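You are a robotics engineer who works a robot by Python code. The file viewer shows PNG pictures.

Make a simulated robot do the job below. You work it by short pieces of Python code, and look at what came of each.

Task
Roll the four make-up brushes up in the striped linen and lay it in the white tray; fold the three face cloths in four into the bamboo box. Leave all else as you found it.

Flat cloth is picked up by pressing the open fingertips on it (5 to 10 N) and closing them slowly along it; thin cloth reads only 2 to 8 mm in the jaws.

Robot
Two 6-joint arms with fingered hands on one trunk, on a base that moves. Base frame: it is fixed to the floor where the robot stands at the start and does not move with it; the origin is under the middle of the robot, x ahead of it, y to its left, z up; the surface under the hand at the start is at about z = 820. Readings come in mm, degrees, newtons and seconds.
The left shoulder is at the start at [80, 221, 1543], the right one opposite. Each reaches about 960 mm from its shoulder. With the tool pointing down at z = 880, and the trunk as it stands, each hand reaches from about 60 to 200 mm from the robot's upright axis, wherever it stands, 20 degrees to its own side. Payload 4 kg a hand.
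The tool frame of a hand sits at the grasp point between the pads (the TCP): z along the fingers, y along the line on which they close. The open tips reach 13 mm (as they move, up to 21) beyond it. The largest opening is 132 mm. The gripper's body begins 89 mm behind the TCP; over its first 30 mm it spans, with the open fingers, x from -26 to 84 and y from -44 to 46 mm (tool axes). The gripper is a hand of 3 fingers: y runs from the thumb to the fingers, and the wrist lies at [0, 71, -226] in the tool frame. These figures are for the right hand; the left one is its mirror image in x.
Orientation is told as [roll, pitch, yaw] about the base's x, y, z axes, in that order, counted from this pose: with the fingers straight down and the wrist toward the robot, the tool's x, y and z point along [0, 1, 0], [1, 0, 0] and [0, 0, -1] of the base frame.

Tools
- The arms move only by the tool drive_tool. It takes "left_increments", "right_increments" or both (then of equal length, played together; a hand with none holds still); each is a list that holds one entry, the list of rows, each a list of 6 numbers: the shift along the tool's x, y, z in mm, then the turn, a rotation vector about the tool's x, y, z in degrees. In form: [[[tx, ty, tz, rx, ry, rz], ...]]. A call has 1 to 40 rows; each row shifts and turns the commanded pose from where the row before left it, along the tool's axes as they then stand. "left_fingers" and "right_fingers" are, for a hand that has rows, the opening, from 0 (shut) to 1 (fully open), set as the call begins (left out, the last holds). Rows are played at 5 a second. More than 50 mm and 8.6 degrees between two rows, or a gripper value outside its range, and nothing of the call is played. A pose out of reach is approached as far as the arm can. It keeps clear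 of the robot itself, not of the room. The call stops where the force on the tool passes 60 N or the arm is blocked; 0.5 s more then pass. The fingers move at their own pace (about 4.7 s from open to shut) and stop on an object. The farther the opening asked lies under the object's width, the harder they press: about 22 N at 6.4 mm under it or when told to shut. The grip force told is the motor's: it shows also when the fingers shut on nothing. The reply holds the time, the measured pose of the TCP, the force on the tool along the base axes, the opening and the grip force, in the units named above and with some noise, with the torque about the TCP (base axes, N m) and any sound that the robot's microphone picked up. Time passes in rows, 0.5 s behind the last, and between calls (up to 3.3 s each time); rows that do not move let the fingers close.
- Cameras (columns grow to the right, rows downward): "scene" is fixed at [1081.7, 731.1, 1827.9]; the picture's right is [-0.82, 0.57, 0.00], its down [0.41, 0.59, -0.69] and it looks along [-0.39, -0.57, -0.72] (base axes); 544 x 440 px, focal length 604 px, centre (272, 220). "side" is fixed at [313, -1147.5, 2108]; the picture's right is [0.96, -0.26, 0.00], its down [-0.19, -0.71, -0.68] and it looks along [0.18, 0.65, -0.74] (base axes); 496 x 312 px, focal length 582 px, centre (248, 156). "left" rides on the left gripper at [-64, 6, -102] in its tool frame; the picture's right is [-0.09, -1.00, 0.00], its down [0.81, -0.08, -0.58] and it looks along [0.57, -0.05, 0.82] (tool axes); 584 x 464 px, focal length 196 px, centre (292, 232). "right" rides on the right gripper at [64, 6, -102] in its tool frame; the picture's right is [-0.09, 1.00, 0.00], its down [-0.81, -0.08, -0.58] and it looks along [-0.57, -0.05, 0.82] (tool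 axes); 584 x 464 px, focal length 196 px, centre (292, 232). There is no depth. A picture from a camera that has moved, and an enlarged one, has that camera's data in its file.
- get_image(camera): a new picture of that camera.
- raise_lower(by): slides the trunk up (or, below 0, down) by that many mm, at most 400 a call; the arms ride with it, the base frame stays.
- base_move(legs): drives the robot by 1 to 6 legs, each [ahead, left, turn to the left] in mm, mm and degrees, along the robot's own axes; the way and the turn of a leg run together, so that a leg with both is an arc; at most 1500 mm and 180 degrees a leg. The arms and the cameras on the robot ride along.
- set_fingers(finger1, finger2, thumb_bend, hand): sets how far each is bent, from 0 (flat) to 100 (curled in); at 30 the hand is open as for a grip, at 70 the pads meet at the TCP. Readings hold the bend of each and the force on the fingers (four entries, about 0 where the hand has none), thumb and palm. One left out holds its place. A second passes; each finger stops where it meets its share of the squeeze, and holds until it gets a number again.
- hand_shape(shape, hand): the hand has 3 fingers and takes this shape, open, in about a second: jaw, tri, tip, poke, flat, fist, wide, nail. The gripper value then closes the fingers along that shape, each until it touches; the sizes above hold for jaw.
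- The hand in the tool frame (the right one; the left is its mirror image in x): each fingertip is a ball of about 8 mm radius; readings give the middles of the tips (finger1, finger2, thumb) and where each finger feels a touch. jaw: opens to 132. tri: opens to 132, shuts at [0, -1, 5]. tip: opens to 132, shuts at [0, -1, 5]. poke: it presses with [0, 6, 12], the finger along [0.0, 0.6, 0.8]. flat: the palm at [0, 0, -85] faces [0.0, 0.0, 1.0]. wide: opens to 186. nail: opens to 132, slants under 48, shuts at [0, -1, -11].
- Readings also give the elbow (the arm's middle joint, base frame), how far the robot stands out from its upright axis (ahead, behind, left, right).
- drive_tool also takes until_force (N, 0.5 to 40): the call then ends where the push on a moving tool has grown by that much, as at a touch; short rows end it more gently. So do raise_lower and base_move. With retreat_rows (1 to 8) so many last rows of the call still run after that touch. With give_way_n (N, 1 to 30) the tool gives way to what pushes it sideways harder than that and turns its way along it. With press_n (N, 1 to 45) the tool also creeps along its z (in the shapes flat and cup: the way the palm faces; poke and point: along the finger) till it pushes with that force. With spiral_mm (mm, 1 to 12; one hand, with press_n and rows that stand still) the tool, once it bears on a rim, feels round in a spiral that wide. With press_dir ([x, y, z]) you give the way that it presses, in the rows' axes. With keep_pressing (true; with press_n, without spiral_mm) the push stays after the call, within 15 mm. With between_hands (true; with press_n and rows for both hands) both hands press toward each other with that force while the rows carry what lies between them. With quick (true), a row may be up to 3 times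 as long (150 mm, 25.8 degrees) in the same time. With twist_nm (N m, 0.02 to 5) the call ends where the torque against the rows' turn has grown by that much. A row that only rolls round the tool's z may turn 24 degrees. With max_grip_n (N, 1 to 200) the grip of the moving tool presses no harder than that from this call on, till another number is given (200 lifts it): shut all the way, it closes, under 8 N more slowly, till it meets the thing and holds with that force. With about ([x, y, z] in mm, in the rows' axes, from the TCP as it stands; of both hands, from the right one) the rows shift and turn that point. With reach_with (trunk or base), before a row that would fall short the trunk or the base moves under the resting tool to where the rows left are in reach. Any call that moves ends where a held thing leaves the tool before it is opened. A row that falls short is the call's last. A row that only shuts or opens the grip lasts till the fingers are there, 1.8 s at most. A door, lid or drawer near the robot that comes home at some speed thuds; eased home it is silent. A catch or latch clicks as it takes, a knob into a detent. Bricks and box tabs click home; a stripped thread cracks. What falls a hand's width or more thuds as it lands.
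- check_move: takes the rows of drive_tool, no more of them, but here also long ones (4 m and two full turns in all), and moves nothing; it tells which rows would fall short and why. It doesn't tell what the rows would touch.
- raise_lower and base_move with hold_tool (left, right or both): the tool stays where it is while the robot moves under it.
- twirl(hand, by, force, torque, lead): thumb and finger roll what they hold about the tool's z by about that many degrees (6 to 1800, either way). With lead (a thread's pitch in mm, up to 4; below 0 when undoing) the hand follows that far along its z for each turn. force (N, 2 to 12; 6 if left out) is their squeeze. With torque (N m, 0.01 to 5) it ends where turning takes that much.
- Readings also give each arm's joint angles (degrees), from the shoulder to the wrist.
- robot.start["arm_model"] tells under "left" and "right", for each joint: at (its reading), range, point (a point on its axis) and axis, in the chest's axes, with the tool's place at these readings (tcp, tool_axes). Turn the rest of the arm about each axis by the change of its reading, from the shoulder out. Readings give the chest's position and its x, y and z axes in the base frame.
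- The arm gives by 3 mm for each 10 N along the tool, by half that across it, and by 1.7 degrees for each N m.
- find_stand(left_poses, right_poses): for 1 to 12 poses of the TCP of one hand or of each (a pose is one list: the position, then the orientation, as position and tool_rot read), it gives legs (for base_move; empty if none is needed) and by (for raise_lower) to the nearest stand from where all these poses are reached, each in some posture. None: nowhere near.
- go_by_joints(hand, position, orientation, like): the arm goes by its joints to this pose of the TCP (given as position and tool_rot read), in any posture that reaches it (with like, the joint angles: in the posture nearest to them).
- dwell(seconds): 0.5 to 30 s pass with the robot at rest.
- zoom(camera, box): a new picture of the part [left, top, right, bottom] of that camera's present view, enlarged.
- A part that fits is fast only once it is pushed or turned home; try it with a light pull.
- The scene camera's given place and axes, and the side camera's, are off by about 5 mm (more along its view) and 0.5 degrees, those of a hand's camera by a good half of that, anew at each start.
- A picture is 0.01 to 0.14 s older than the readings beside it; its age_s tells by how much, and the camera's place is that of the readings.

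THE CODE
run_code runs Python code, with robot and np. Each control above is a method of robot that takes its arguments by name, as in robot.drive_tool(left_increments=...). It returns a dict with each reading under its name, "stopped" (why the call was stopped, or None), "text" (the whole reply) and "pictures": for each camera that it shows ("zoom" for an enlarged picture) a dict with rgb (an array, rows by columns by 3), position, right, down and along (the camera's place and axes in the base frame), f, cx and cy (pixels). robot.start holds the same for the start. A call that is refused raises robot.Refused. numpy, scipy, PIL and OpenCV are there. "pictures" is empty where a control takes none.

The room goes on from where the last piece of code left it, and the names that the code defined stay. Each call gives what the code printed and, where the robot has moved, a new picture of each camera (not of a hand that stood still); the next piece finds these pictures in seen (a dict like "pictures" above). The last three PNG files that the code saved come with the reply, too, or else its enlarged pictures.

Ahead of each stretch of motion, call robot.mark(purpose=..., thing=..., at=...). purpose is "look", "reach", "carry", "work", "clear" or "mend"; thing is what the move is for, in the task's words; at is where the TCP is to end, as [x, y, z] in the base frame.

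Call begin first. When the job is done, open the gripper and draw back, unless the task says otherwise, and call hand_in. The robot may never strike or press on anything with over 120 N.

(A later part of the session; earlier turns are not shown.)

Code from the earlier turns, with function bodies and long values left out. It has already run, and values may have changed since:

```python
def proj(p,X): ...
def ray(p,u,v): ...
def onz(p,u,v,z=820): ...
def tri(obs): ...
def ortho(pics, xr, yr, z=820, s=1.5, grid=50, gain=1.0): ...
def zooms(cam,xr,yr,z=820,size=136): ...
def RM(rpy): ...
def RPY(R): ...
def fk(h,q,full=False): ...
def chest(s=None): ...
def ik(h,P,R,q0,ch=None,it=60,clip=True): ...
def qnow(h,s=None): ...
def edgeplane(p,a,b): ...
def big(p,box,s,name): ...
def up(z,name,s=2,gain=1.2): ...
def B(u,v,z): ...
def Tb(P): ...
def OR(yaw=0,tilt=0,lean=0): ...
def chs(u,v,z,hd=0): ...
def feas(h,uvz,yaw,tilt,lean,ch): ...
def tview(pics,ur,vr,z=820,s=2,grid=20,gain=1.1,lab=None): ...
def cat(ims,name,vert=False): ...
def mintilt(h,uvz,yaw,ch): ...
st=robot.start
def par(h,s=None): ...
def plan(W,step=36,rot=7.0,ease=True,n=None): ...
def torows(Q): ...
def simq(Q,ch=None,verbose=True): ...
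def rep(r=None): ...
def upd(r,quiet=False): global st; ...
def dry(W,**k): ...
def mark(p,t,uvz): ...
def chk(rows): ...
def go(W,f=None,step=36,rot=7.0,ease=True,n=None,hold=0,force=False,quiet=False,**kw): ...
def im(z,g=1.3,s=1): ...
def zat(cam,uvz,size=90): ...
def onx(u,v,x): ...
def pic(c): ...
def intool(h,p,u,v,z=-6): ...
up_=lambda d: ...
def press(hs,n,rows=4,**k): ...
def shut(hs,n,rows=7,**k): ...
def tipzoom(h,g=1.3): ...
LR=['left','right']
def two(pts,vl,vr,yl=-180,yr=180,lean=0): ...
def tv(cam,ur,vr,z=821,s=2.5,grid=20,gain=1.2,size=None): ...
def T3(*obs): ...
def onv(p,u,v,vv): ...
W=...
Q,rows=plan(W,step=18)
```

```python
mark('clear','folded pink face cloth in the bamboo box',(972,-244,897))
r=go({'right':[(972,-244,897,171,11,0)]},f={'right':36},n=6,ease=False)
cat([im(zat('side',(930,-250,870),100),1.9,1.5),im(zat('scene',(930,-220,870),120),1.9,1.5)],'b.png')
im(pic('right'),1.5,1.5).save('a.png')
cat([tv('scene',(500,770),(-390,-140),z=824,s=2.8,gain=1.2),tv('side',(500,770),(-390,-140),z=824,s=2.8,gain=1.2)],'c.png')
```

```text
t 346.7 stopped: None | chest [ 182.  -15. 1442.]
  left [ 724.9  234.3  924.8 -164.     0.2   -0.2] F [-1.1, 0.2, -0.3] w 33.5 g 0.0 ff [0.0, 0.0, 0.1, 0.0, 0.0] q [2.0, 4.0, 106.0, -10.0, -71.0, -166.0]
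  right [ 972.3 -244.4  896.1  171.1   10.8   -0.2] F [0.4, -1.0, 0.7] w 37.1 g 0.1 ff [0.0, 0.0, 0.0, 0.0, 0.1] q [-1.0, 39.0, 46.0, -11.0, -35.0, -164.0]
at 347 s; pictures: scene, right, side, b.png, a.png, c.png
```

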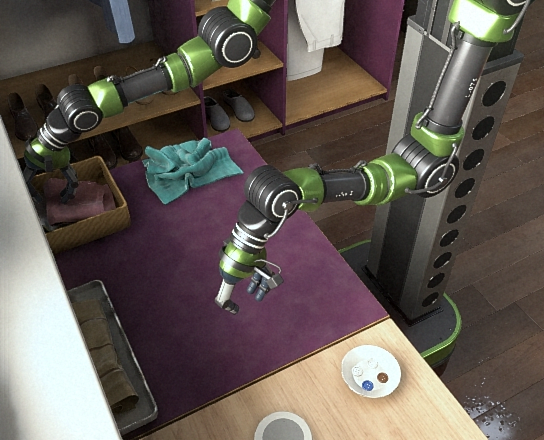

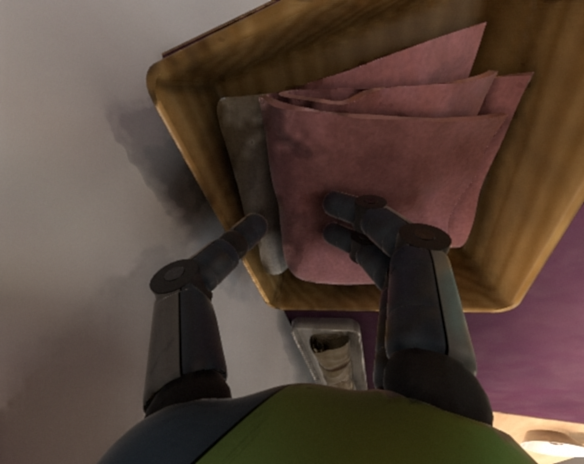

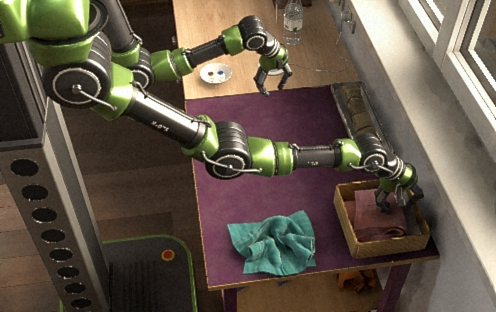

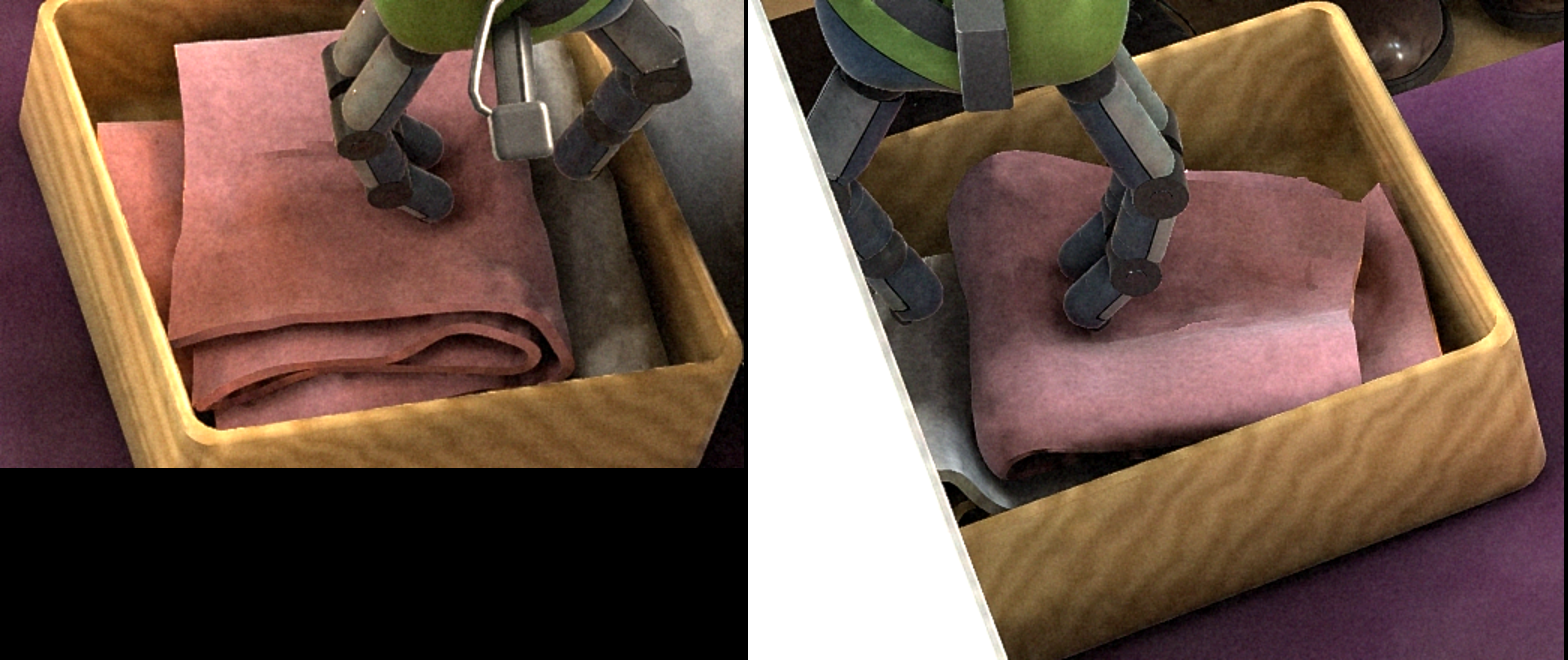

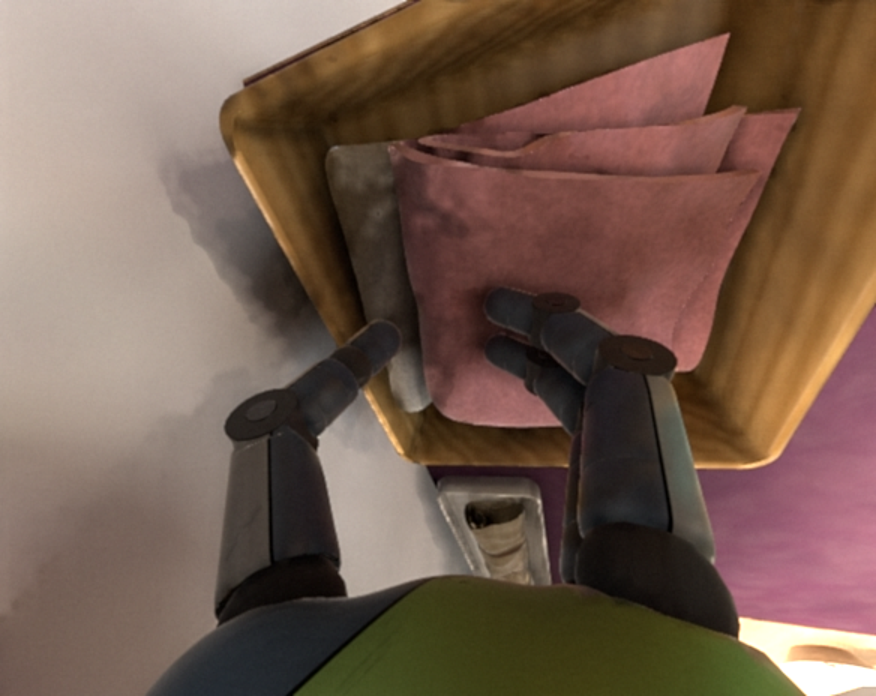

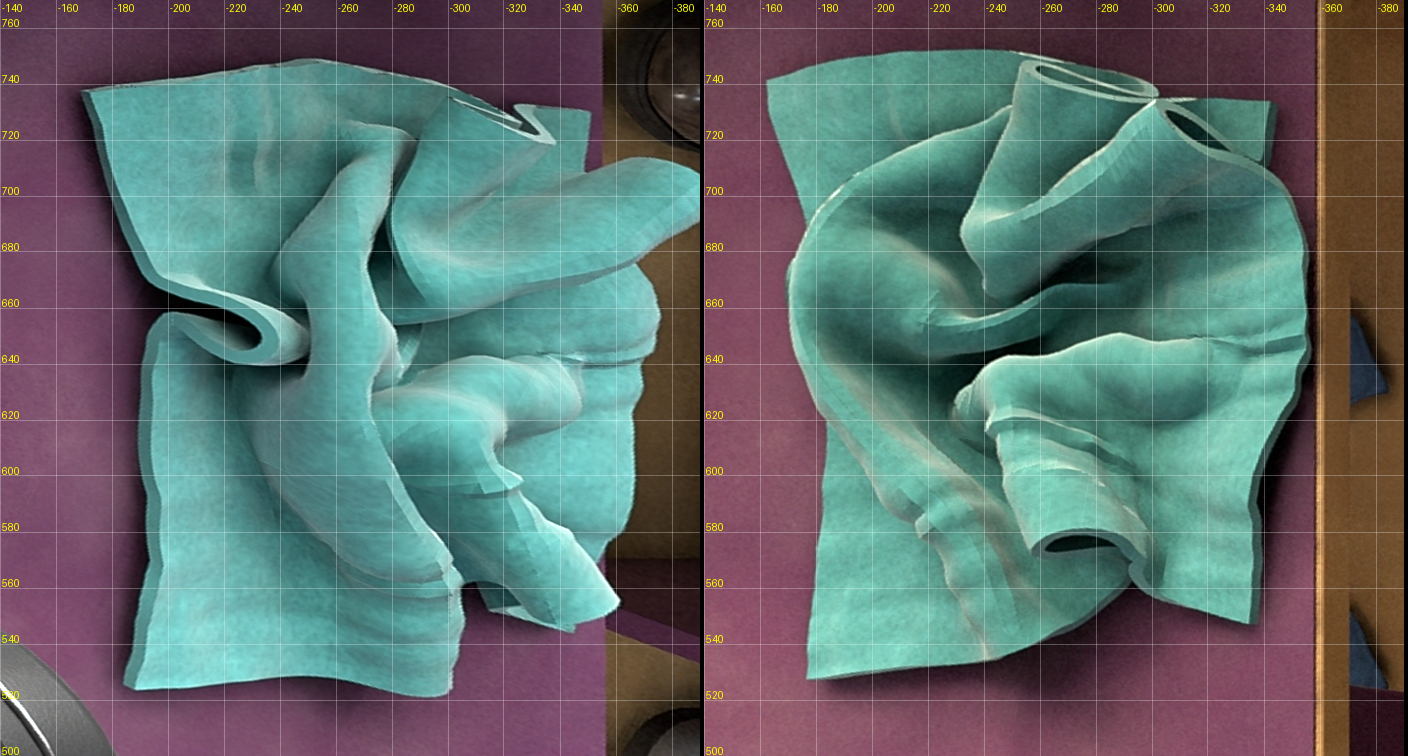

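```python
ps=pic('scene')
for px in [(290,133),(390,100),(205,140),(100,165)]:
    print(px,Tb(onz(ps,*px,0)).round(0))
W={'right':[(968,-243,925,171,9,0),(900,-232,950,171,4,0),(700,-190,935,173,0,2),(581,-175,918,174,0,3.5)],
   'left':[(715,215,925,-165,0,0),(680,150,925,-170,0,0),(600,10,922,-177,0,-2),(558,-55,918,-181,0,-3.5)]}
Q,rows=plan(W,step=34);simq(Q);print(chk(rows)[:300])
ch=chs(176,-165,1442)
for h,p in [('right',(581,-325,838,174,0,3.5)),('left',(558,-205,838,-181,0,-3.5)),('right',(620,-270,1095,178,5,0)),('left',(620,-50,1095,-179,5,0))]:
    ok,q,e=feas(h,p[:3],*p[3:],ch);print(h,p,ok,q.round(0))
```

```text
(290, 133) [ -193. -1188.     0.]
(390, 100) [ -786. -1184.     0.]
(205, 140) [  195. -1334.     0.]
(100, 165) [  696. -1394.     0.]
right 14 rows; margins [ 95.  49.  22. 154.  42.   4.] err 0.0 end [ -12.  -17.  125.   -9.  -69. -160.] maxstep 12.0
left 14 rows; margins [ 60.  60.  31. 138.  37.   7.] err 0.0 end [ -47.   -6.  115.  -26.  -78. -135.] maxstep 5.0
every row is in reach
left fingertips at the last pose, as now bent (base frame): [[525.0, -101.0, 911.0], [522.0, -124.0, 914.0], [574.0, -119.0, 914.0]]
right fingertips at the last pose, as now bent (base frame): [[530.0, -244.0, 909.0], [535.0, -221.0, 911.0], [584.0, -244.0, 911.0]]
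right (581, -325, 838, 174, 0, 3.5) True [ -12.  -19.  113.  -11.  -56. -158.]
left (558, -205, 838, -181, 0, -3.5) True [ -47.   -7.  103.  -28.  -66. -128.]
right (620, -270, 1095, 178, 5, 0) True [ -23.    3.  139.  -18.  -99. -164.]
left (620, -50, 1095, -179, 5, 0) True [ -21.    2.  139.  -16.  -98. -166.]
at 347 s; pictures: scene, side
```

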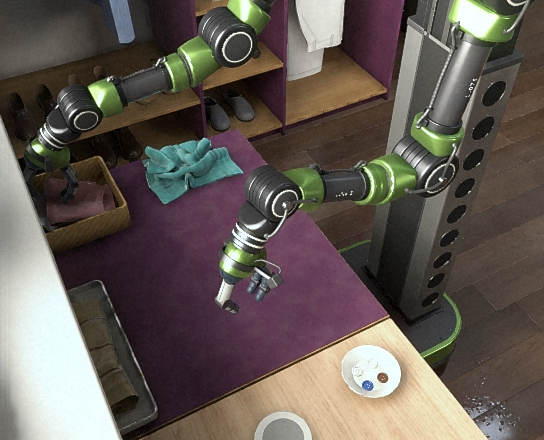

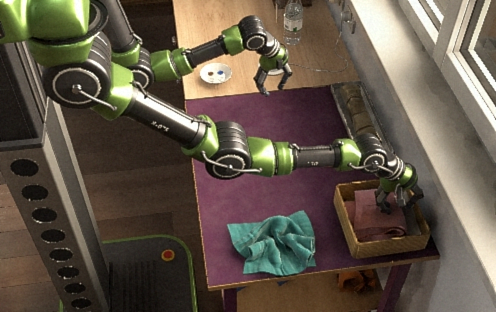

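```python
mark('reach','teal face cloth, near corners',(581,-325,918))
r=go(W,step=34)
if r['stopped'] is None:
    upd(robot.base_move(legs=[[0,-150,0]]))
    cat([tv('left',(500,640),(-280,-150),z=824,s=5,gain=1.1),tv('right',(510,650),(-380,-250),z=824,s=5,gain=1.1)],'a.png')
    cat([im(zat('side',(930,-240,865),100),1.8,1.5),im(zat('scene',(930,-230,865),120),1.8,1.5)],'b.png')
```

```text
t 350.7 stopped: None | chest [ 179.  -15. 1442.]
  left [ 557.4  -54.5  917.8 -180.7   -0.1   -3.1] F [-0.7, 0.1, -0.5] w 33.5 g 0.1 ff [0.0, 0.1, 0.0, 0.1, 0.0] q [-47.0, -6.0, 115.0, -26.0, -79.0, -134.0]
  right [ 580.7 -175.9  915.5  174.     0.3    3.4] F [0.6, -0.1, 1.0] w 36.7 g 0.1 ff [0.0, 0.1, 0.0, 0.0, 0.1] q [-12.0, -18.0, 126.0, -10.0, -69.0, -160.0]
t 352.7 stopped: None | chest [ 178. -168. 1442.]
  left [ 556.9 -206.9  917.9 -180.8   -0.1   -3.1] F [-0.4, 0.9, -0.3] w 33.5 g 0.0 ff [0.1, 0.0, 0.0, 0.0, 0.0] q [-47.0, -6.0, 115.0, -26.0, -79.0, -134.0]
  right [ 580.3 -328.6  915.4  174.     0.4    3.7] F [0.0, -0.2, 0.1] w 36.7 g 0.0 ff [0.1, 0.1, 0.1, 0.1, 0.1] q [-12.0, -18.0, 126.0, -10.0, -68.0, -160.0]
at 353 s; pictures: scene, right, left, side, a.png, b.png
```

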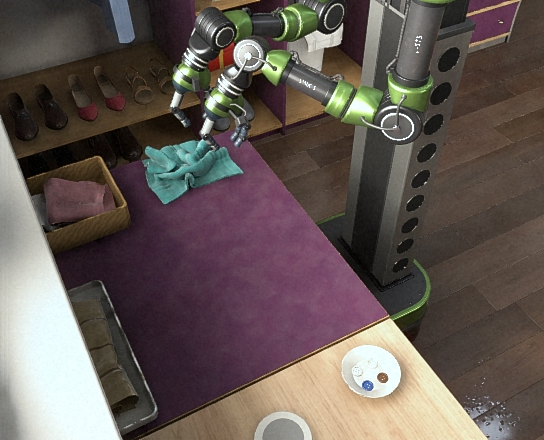

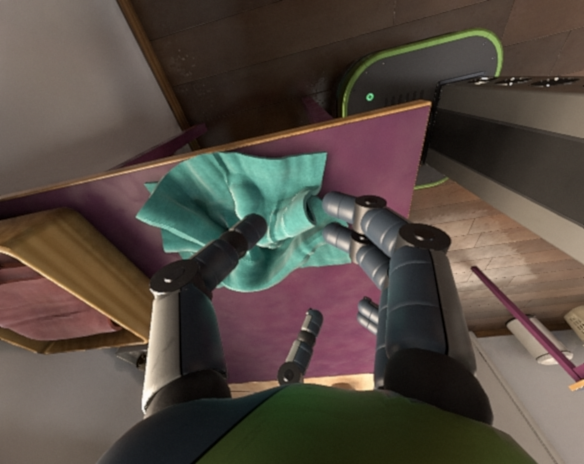

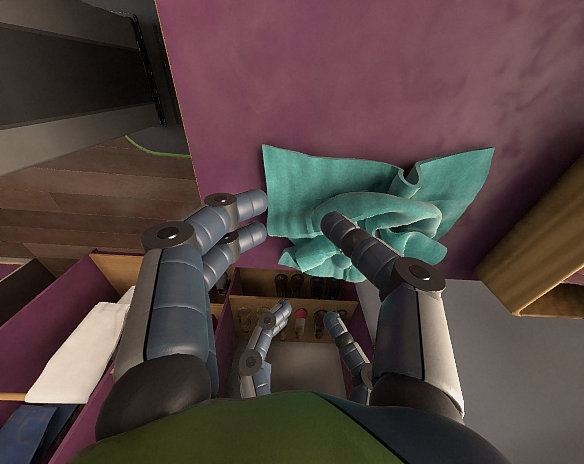

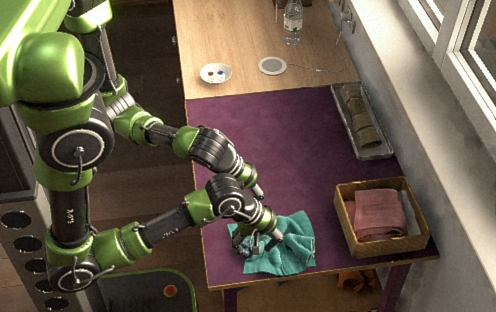

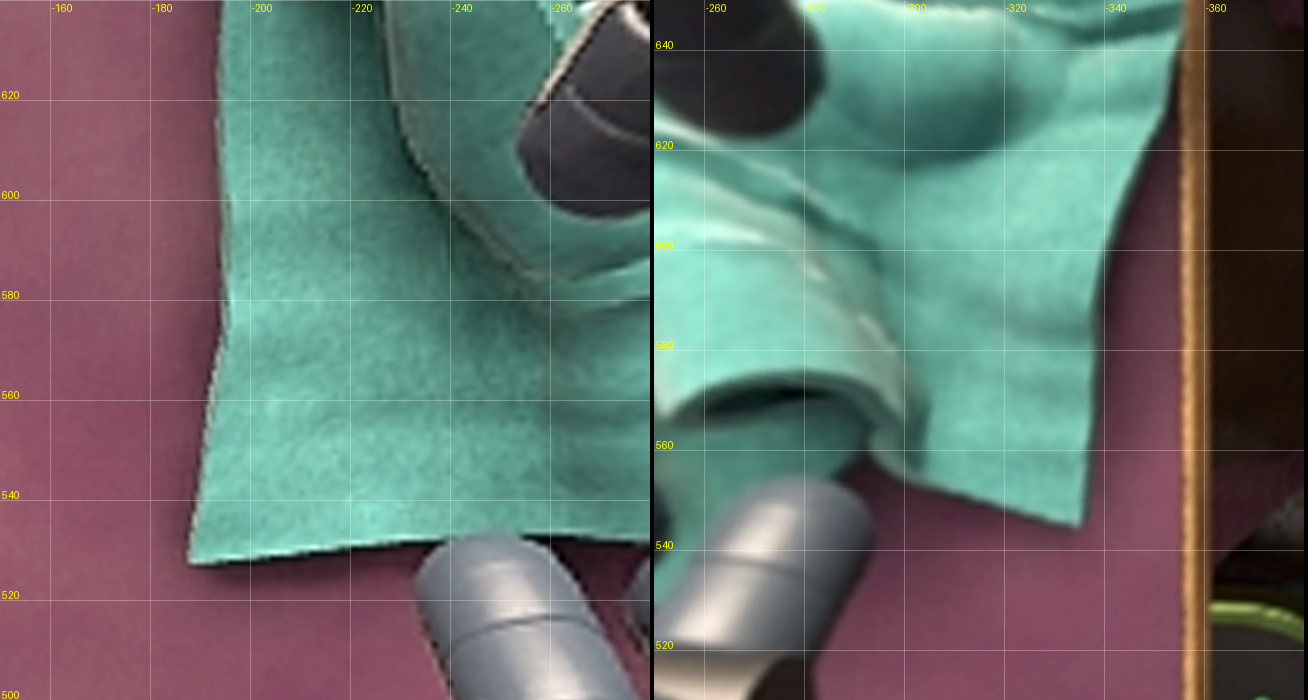

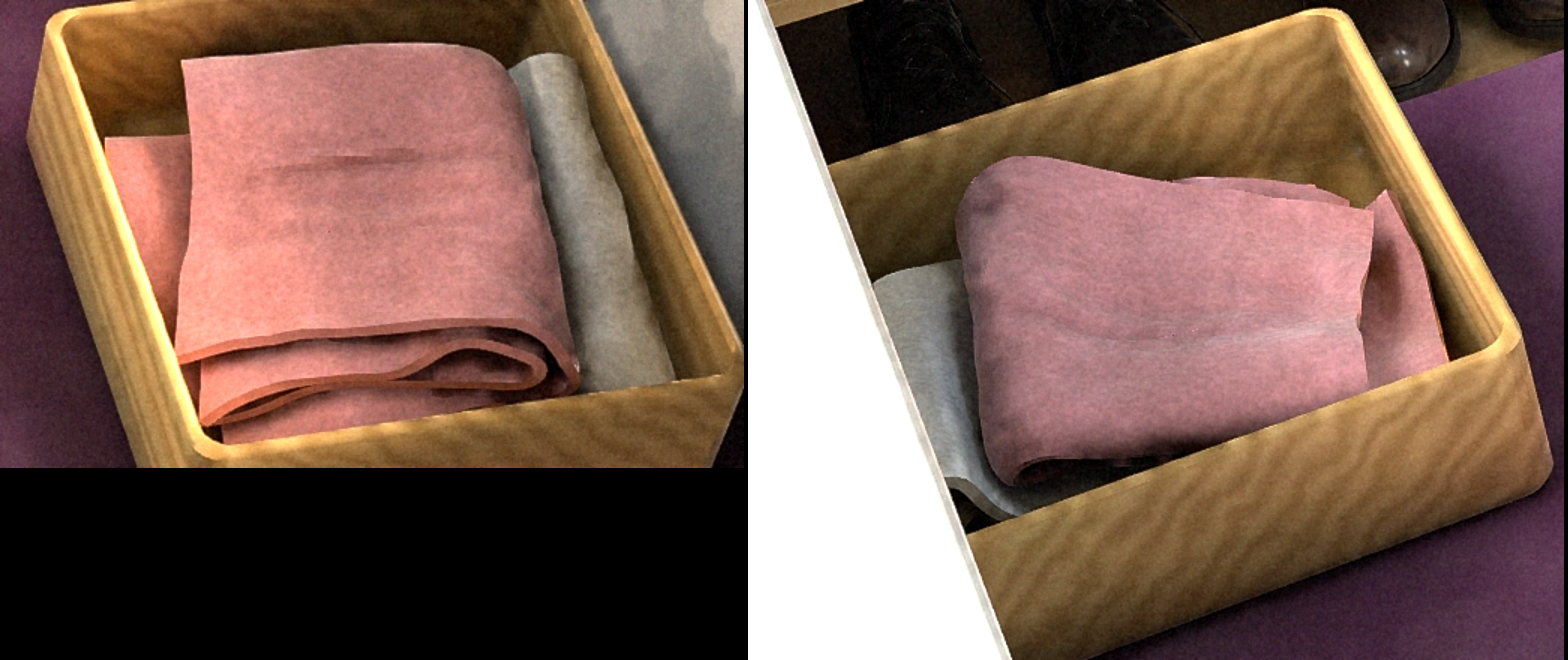

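```python
W={'right':[(585,-323.5,840,173,0,3.5)],'left':[(559,-208.5,840,-181,0,-3.5)]}
mark('reach','teal face cloth, near corners',(585,-323.5,838))
r=go(W,f={'right':32},step=16)
press(LR,7,rows=2)
cat([tipzoom('left'),tipzoom('right')],'a.png')
```

```text
t 354.6 stopped: None | chest [ 178. -166. 1442.]
  left [ 559.2 -206.8  839.9 -180.8    0.3   -3.3] F [-1.0, 0.7, 0.0] w 33.5 g 0.1 ff [0.1, 0.1, 0.0, 0.0, 0.0] q [-47.0, -7.0, 103.0, -28.0, -67.0, -128.0]
  right [ 584.9 -322.3  840.6  173.     0.2    3.6] F [0.4, -0.3, 1.1] w 30.6 g 0.1 ff [0.1, 0.0, 0.0, 0.1, 0.0] q [-13.0, -18.0, 113.0, -12.0, -57.0, -156.0]
t 355.7 stopped: None | chest [ 177. -166. 1443.]
  left [ 558.7 -207.5  837.  -180.8    0.3   -3.3] F [-0.6, 1.3, 4.6] w 34.2 g 0.0 ff [0.0, 0.0, 0.0, 0.0, 0.0] q [-47.0, -7.0, 102.0, -29.0, -66.0, -128.0]
  right [ 584.8 -321.9  838.1  173.     0.1    3.6] F [-0.1, -0.5, 3.2] w 31.0 g 0.1 ff [0.1, 0.0, 0.1, 0.1, 0.1] q [-13.0, -18.0, 112.0, -12.0, -56.0, -155.0]
at 356 s; pictures: scene, right, left, side, a.png
```

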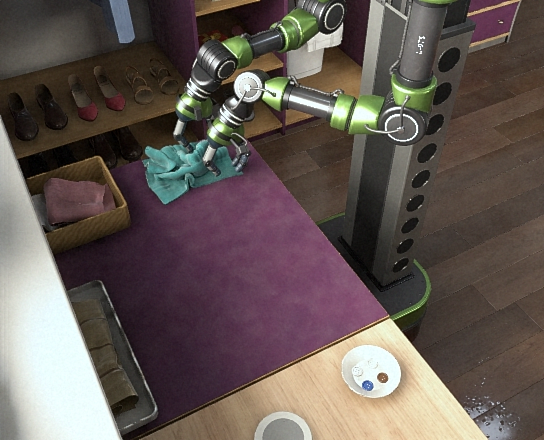

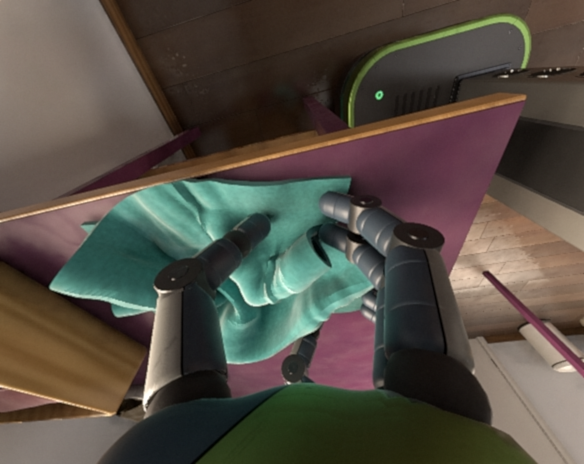

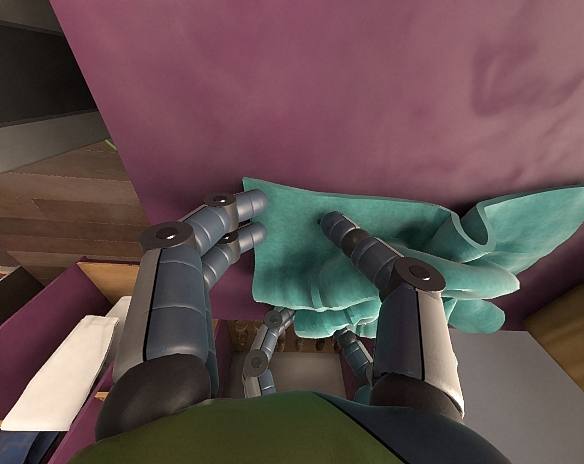

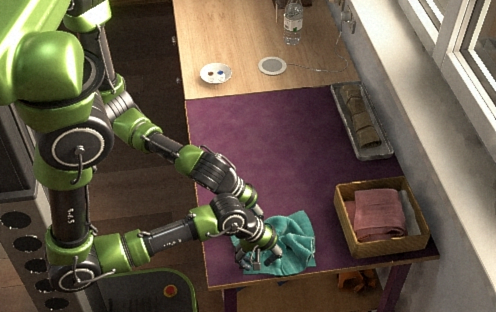

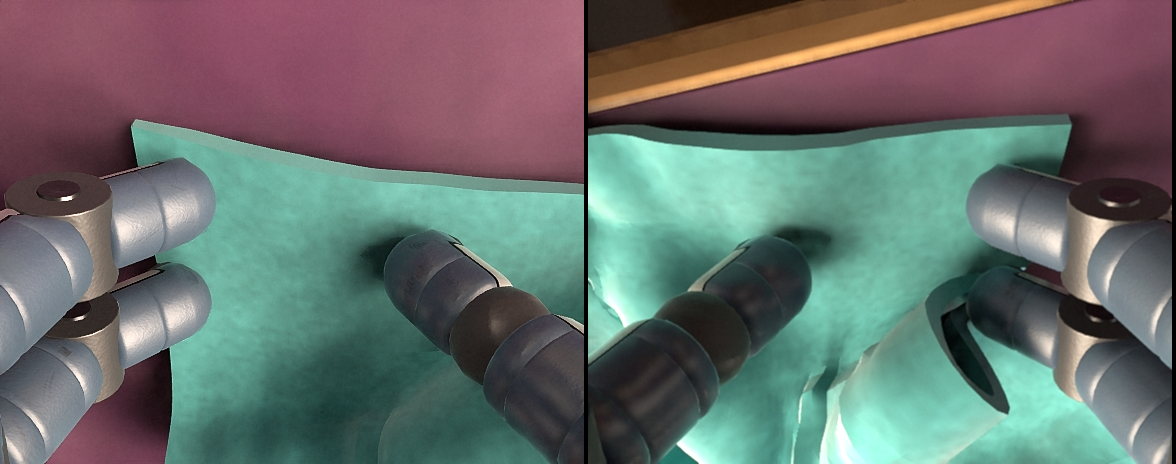

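```python
shut(LR,7,rows=6)
cat([tipzoom('left'),tipzoom('right')],'a.png')
W={'left':[(560,-198,865,-181,0,-3),(580,-130,950,-180,0,-1),(610,-68,1050,-179,3,0),(620,-58,1095,-179,5,0)],
   'right':[(585,-320,865,174,0,3),(595,-297,950,177,0,1),(612,-274,1050,179,3,0),(620,-272,1095,179,5,0)]}
Q,rows=plan(W,step=28);simq(Q);print(chk(rows)[:300])
```

```text
t 358.8 stopped: None | chest [ 177. -166. 1443.]
  left [ 558.7 -208.1  836.7 -180.7    0.4   -3.5] F [-0.9, -0.3, 6.7] w 1.4 g 22.2 ff [0.0, 0.0, 0.1, 0.1, 0.1] q [-47.0, -7.0, 102.0, -29.0, -66.0, -128.0]
  right [ 584.7 -321.2  837.7  172.9    0.2    3.6] F [-1.6, 0.9, 6.8] w 0.0 g 21.8 ff [0.0, 0.0, 0.0, 0.0, 0.0] q [-14.0, -18.0, 112.0, -12.0, -56.0, -155.0]
left 13 rows; margins [ 61.  58.   9. 137.  17.   7.] err 0.0 end [ -22.    3.  138.  -16.  -98. -165.] maxstep 4.0
right 13 rows; margins [ 84.  49.   9. 147.  17.   7.] err 0.0 end [ -23.    3.  138.  -17.  -98. -165.] maxstep 4.0
every row is in reach
left fingertips at the last pose, as now bent (base frame): [[605.0, -113.0, 1085.0], [602.0, -137.0, 1085.0], [619.0, -126.0, 1088.0]]
right fingertips at the last pose, as now bent (base frame): [[576.0, -349.0, 1086.0], [584.0, -326.0, 1086.0], [594.0, -339.0, 1089.0]]
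at 359 s; pictures: scene, right, left, side, a.png
```

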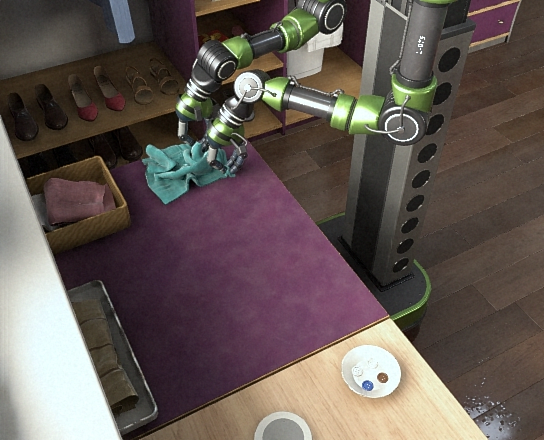

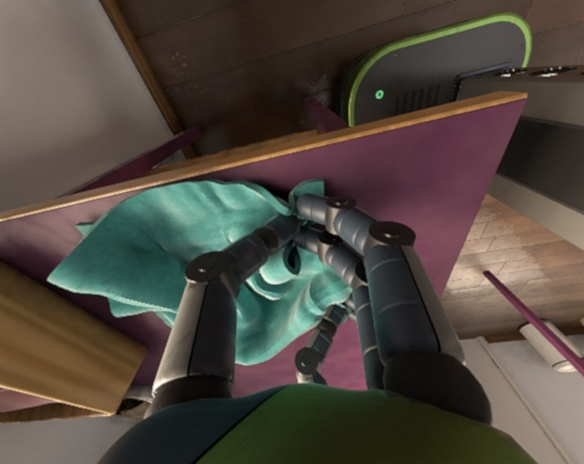

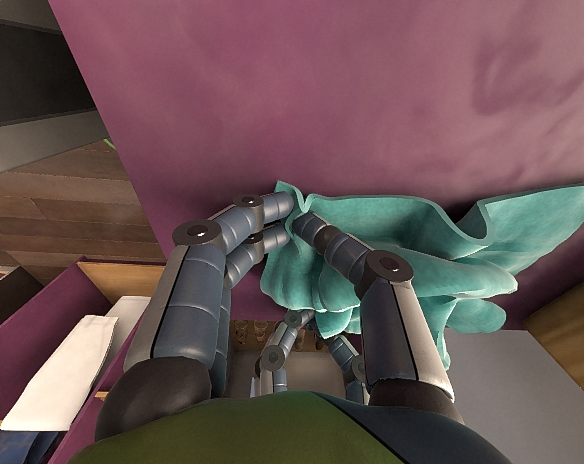

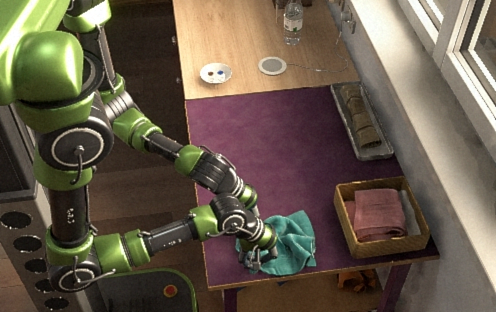

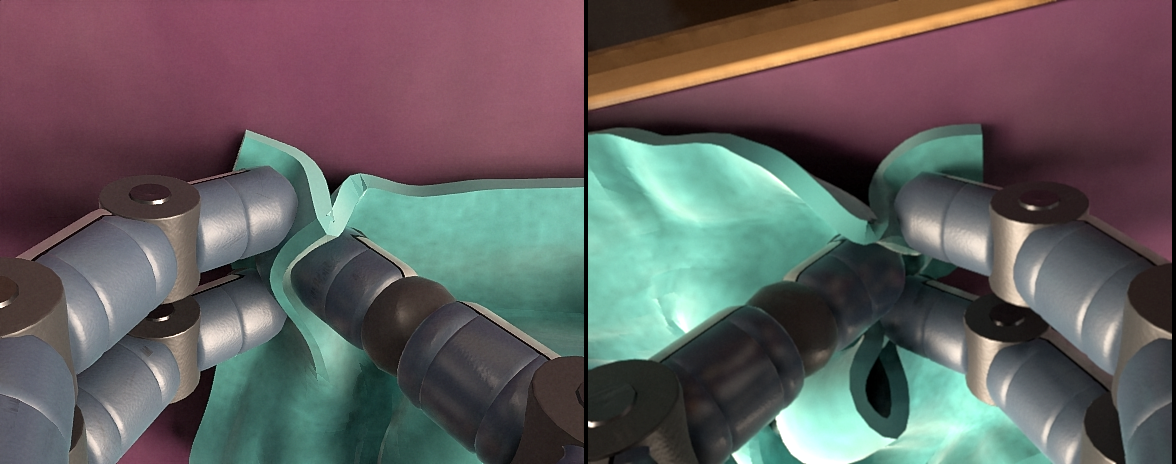

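```python
cat([im(robot.zoom(camera='right',box=[255,200,345,280])['pictures']['zoom'],2.0,1.4),im(zat('left',(585,-321,838),80),1.6,1.4)],'a.png')
cat([im(zat('scene',(585,-310,838),55),1.4,1.4),im(zat('side',(585,-310,838),50),1.4,1.5)],'b.png')
print(st['right_fingertips'],st['right_bend'])
```

```text
[[11.7, 9.6, 4.9], [-12.1, 5.1, 5.9], [-0.2, -6.0, 3.3]] [69.0, 71.0, 70.0]
at 359 s; pictures: a.png, b.png
```

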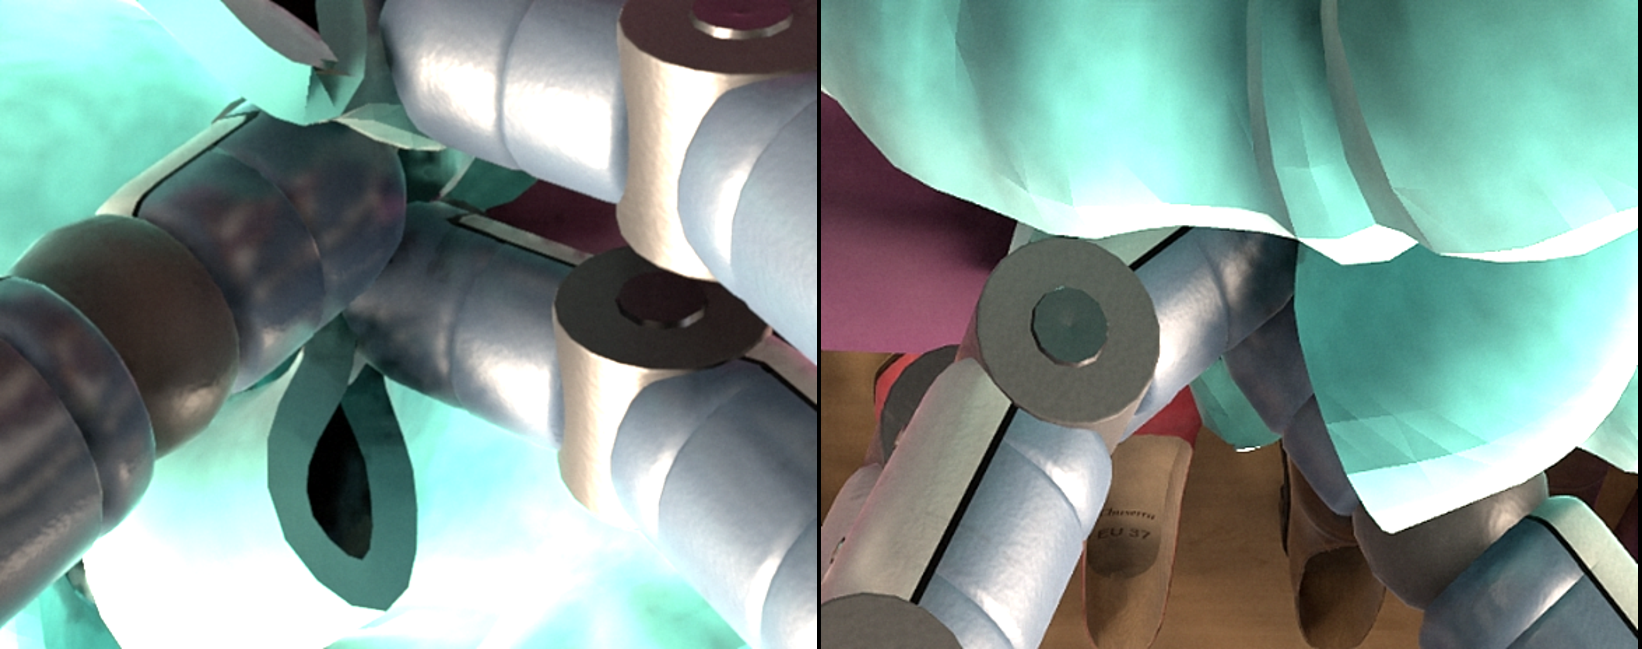

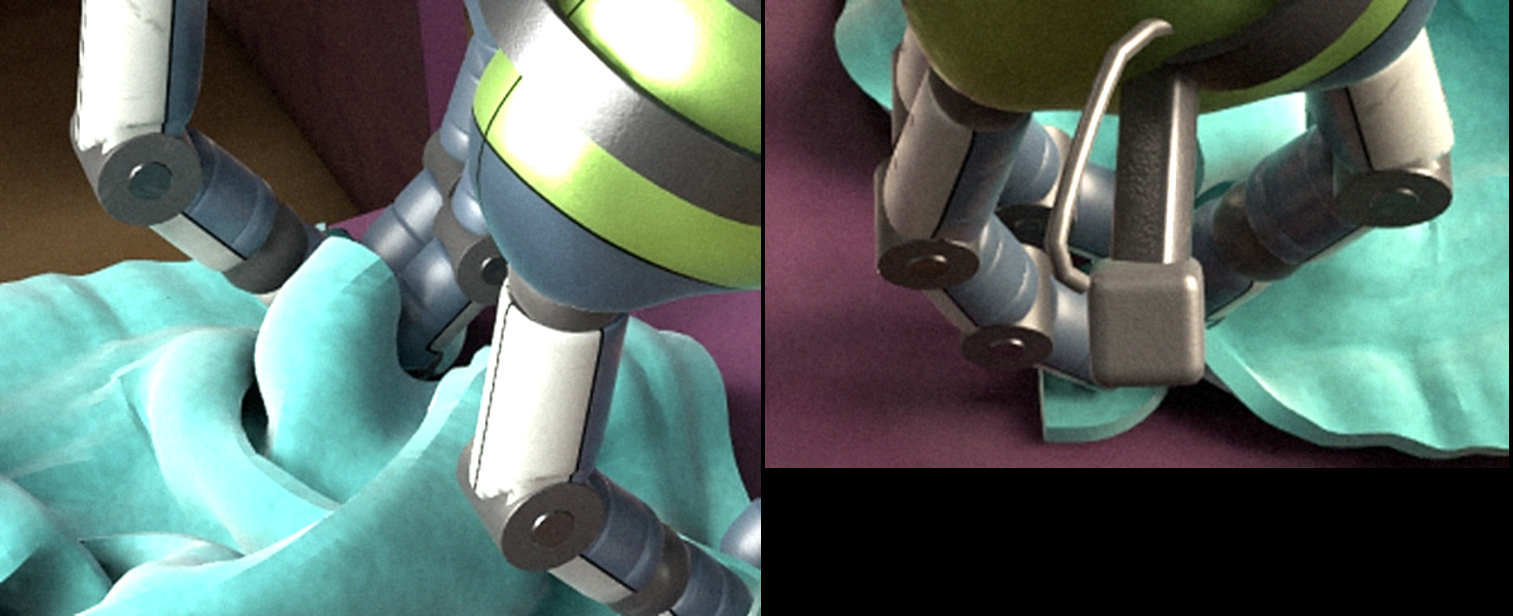

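```python
W={'left':[(560,-200,865,-181,0,-3),(580,-132,950,-180,0,-1)],
   'right':[(585,-320,865,174,0,3),(595,-298,950,177,0,1)]}
mark('work','teal face cloth: lift and spread',(620,-272,1095))
r=go(W,step=26)
cat([im(pic('left'),1.1,1.3),im(pic('right'),1.1,1.3)],'a.png')
cat([im(zat('scene',(620,-230,900),150),1.1,1.5),im(zat('side',(620,-230,900),130),1.2,1.5)],'b.png')
```

```text
t 360.8 stopped: None | chest [ 178. -166. 1442.]
  left [ 580.7 -131.3  946.7 -180.2   -0.5   -1. ] F [-0.4, 0.0, -1.5] w 1.1 g 22.6 ff [0.1, 0.0, 0.0, 0.0, 0.0] q [-35.0, -8.0, 123.0, -21.0, -81.0, -147.0]
  right [ 595.4 -297.8  947.   176.9   -0.5    0.9] F [-0.4, -0.2, 0.2] w 0.0 g 22.2 ff [0.0, 0.0, 0.1, 0.1, 0.0] q [-19.0, -12.0, 127.0, -13.0, -77.0, -160.0]
at 361 s; pictures: scene, right, left, side, a.png, b.png
```

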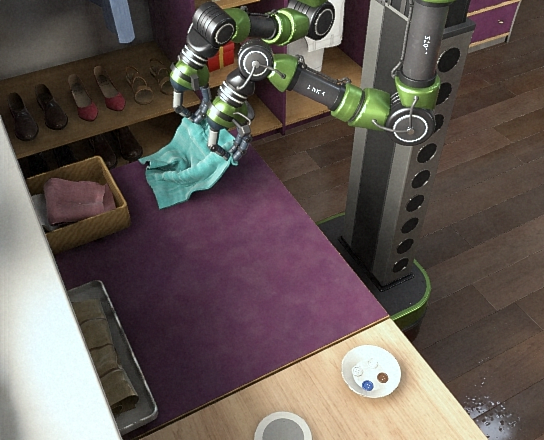

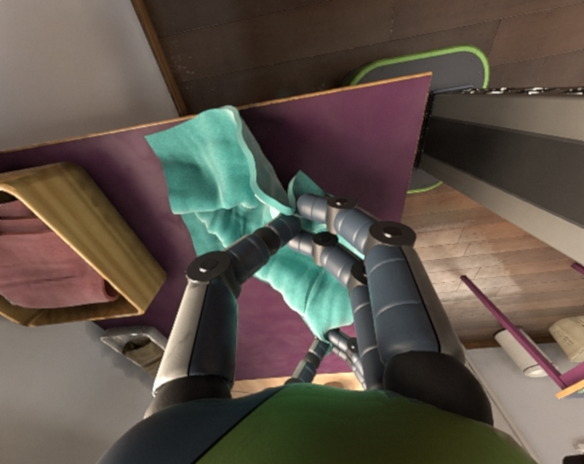

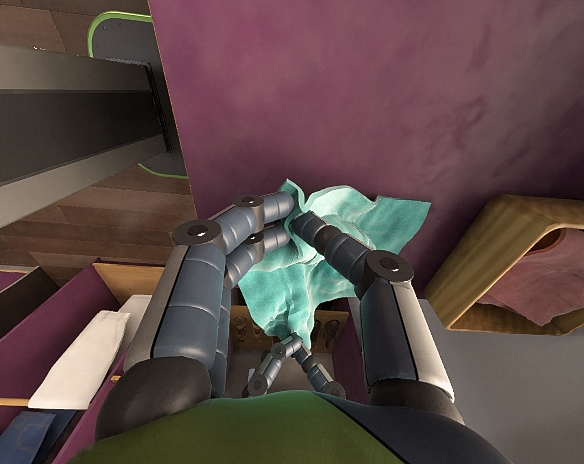

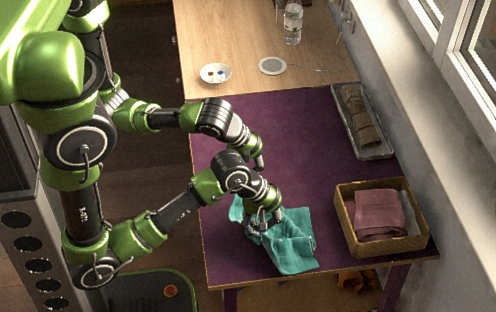

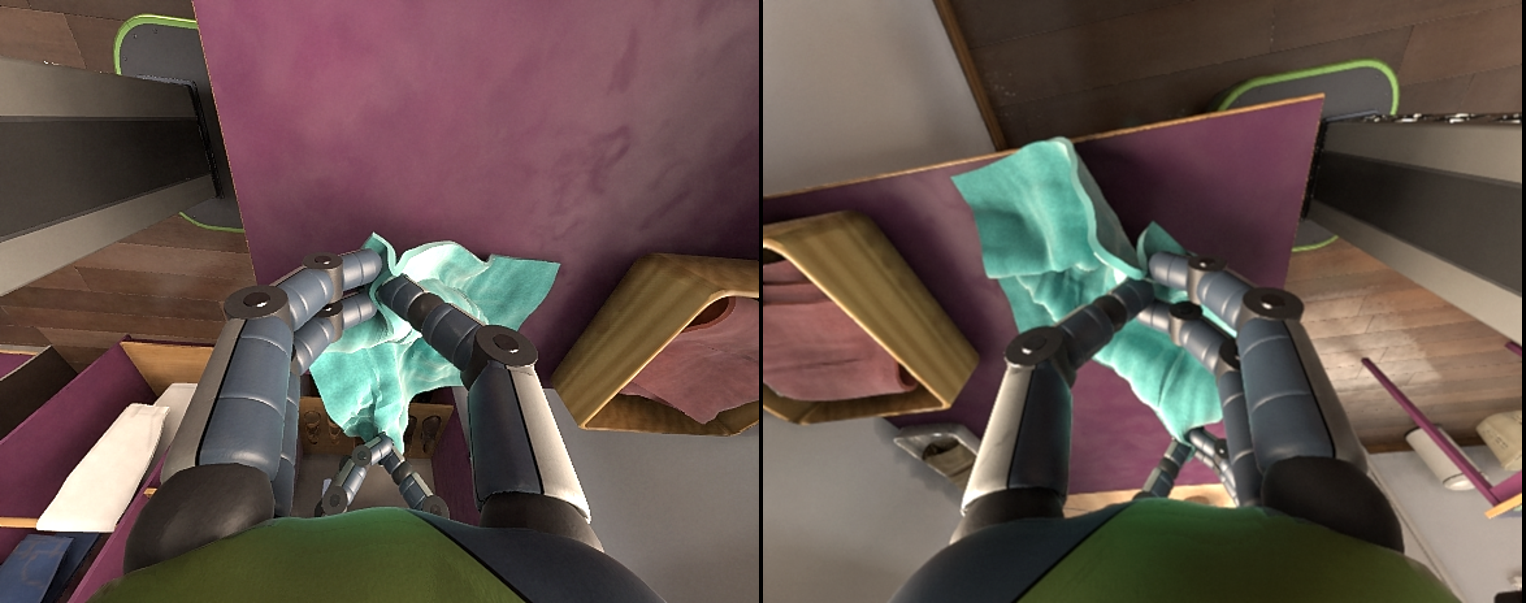

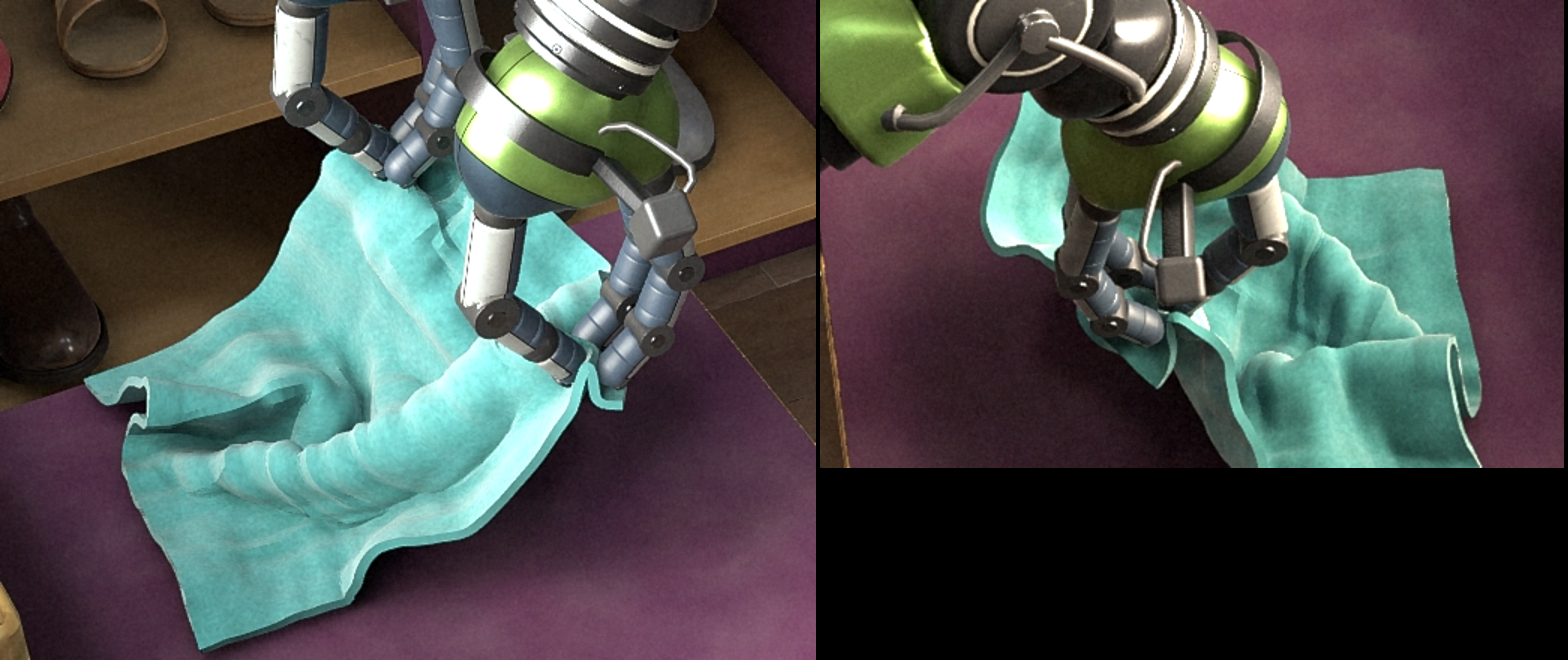

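```python
W={'left':[(608,-68,1045,-179,3,0),(615,-56,1095,-179,5,0)],
   'right':[(610,-277,1045,179,3,0),(615,-274,1095,179,5,0)]}
r=go(W,step=26)
cat([im(pic('left'),1.0,1.3),im(pic('right'),1.0,1.3)],'a.png')
zs=zat('scene',(615,-165,970),250);zd=zat('side',(615,-165,970),200)
cat([im(zs,1.0,1.5),im(zd,1.2,1.5)],'b.png')
```

```text
t 363.3 stopped: None | chest [ 179. -166. 1442.]
  left [ 614.6  -55.7 1094.7 -179.3    5.2   -0. ] F [-0.3, -0.3, -1.0] w 1.1 g 21.9 ff [0.0, 0.0, 0.0, 0.0, 0.1] q [-23.0, 1.0, 141.0, -17.0, -99.0, -166.0]
  right [ 614.4 -274.  1094.9  179.1    5.2    0. ] F [0.2, -0.3, -0.1] w 0.0 g 22.0 ff [0.1, 0.0, 0.0, 0.0, 0.0] q [-24.0, 2.0, 140.0, -17.0, -99.0, -165.0]
at 366 s; pictures: scene, right, left, side, a.png, b.png
```

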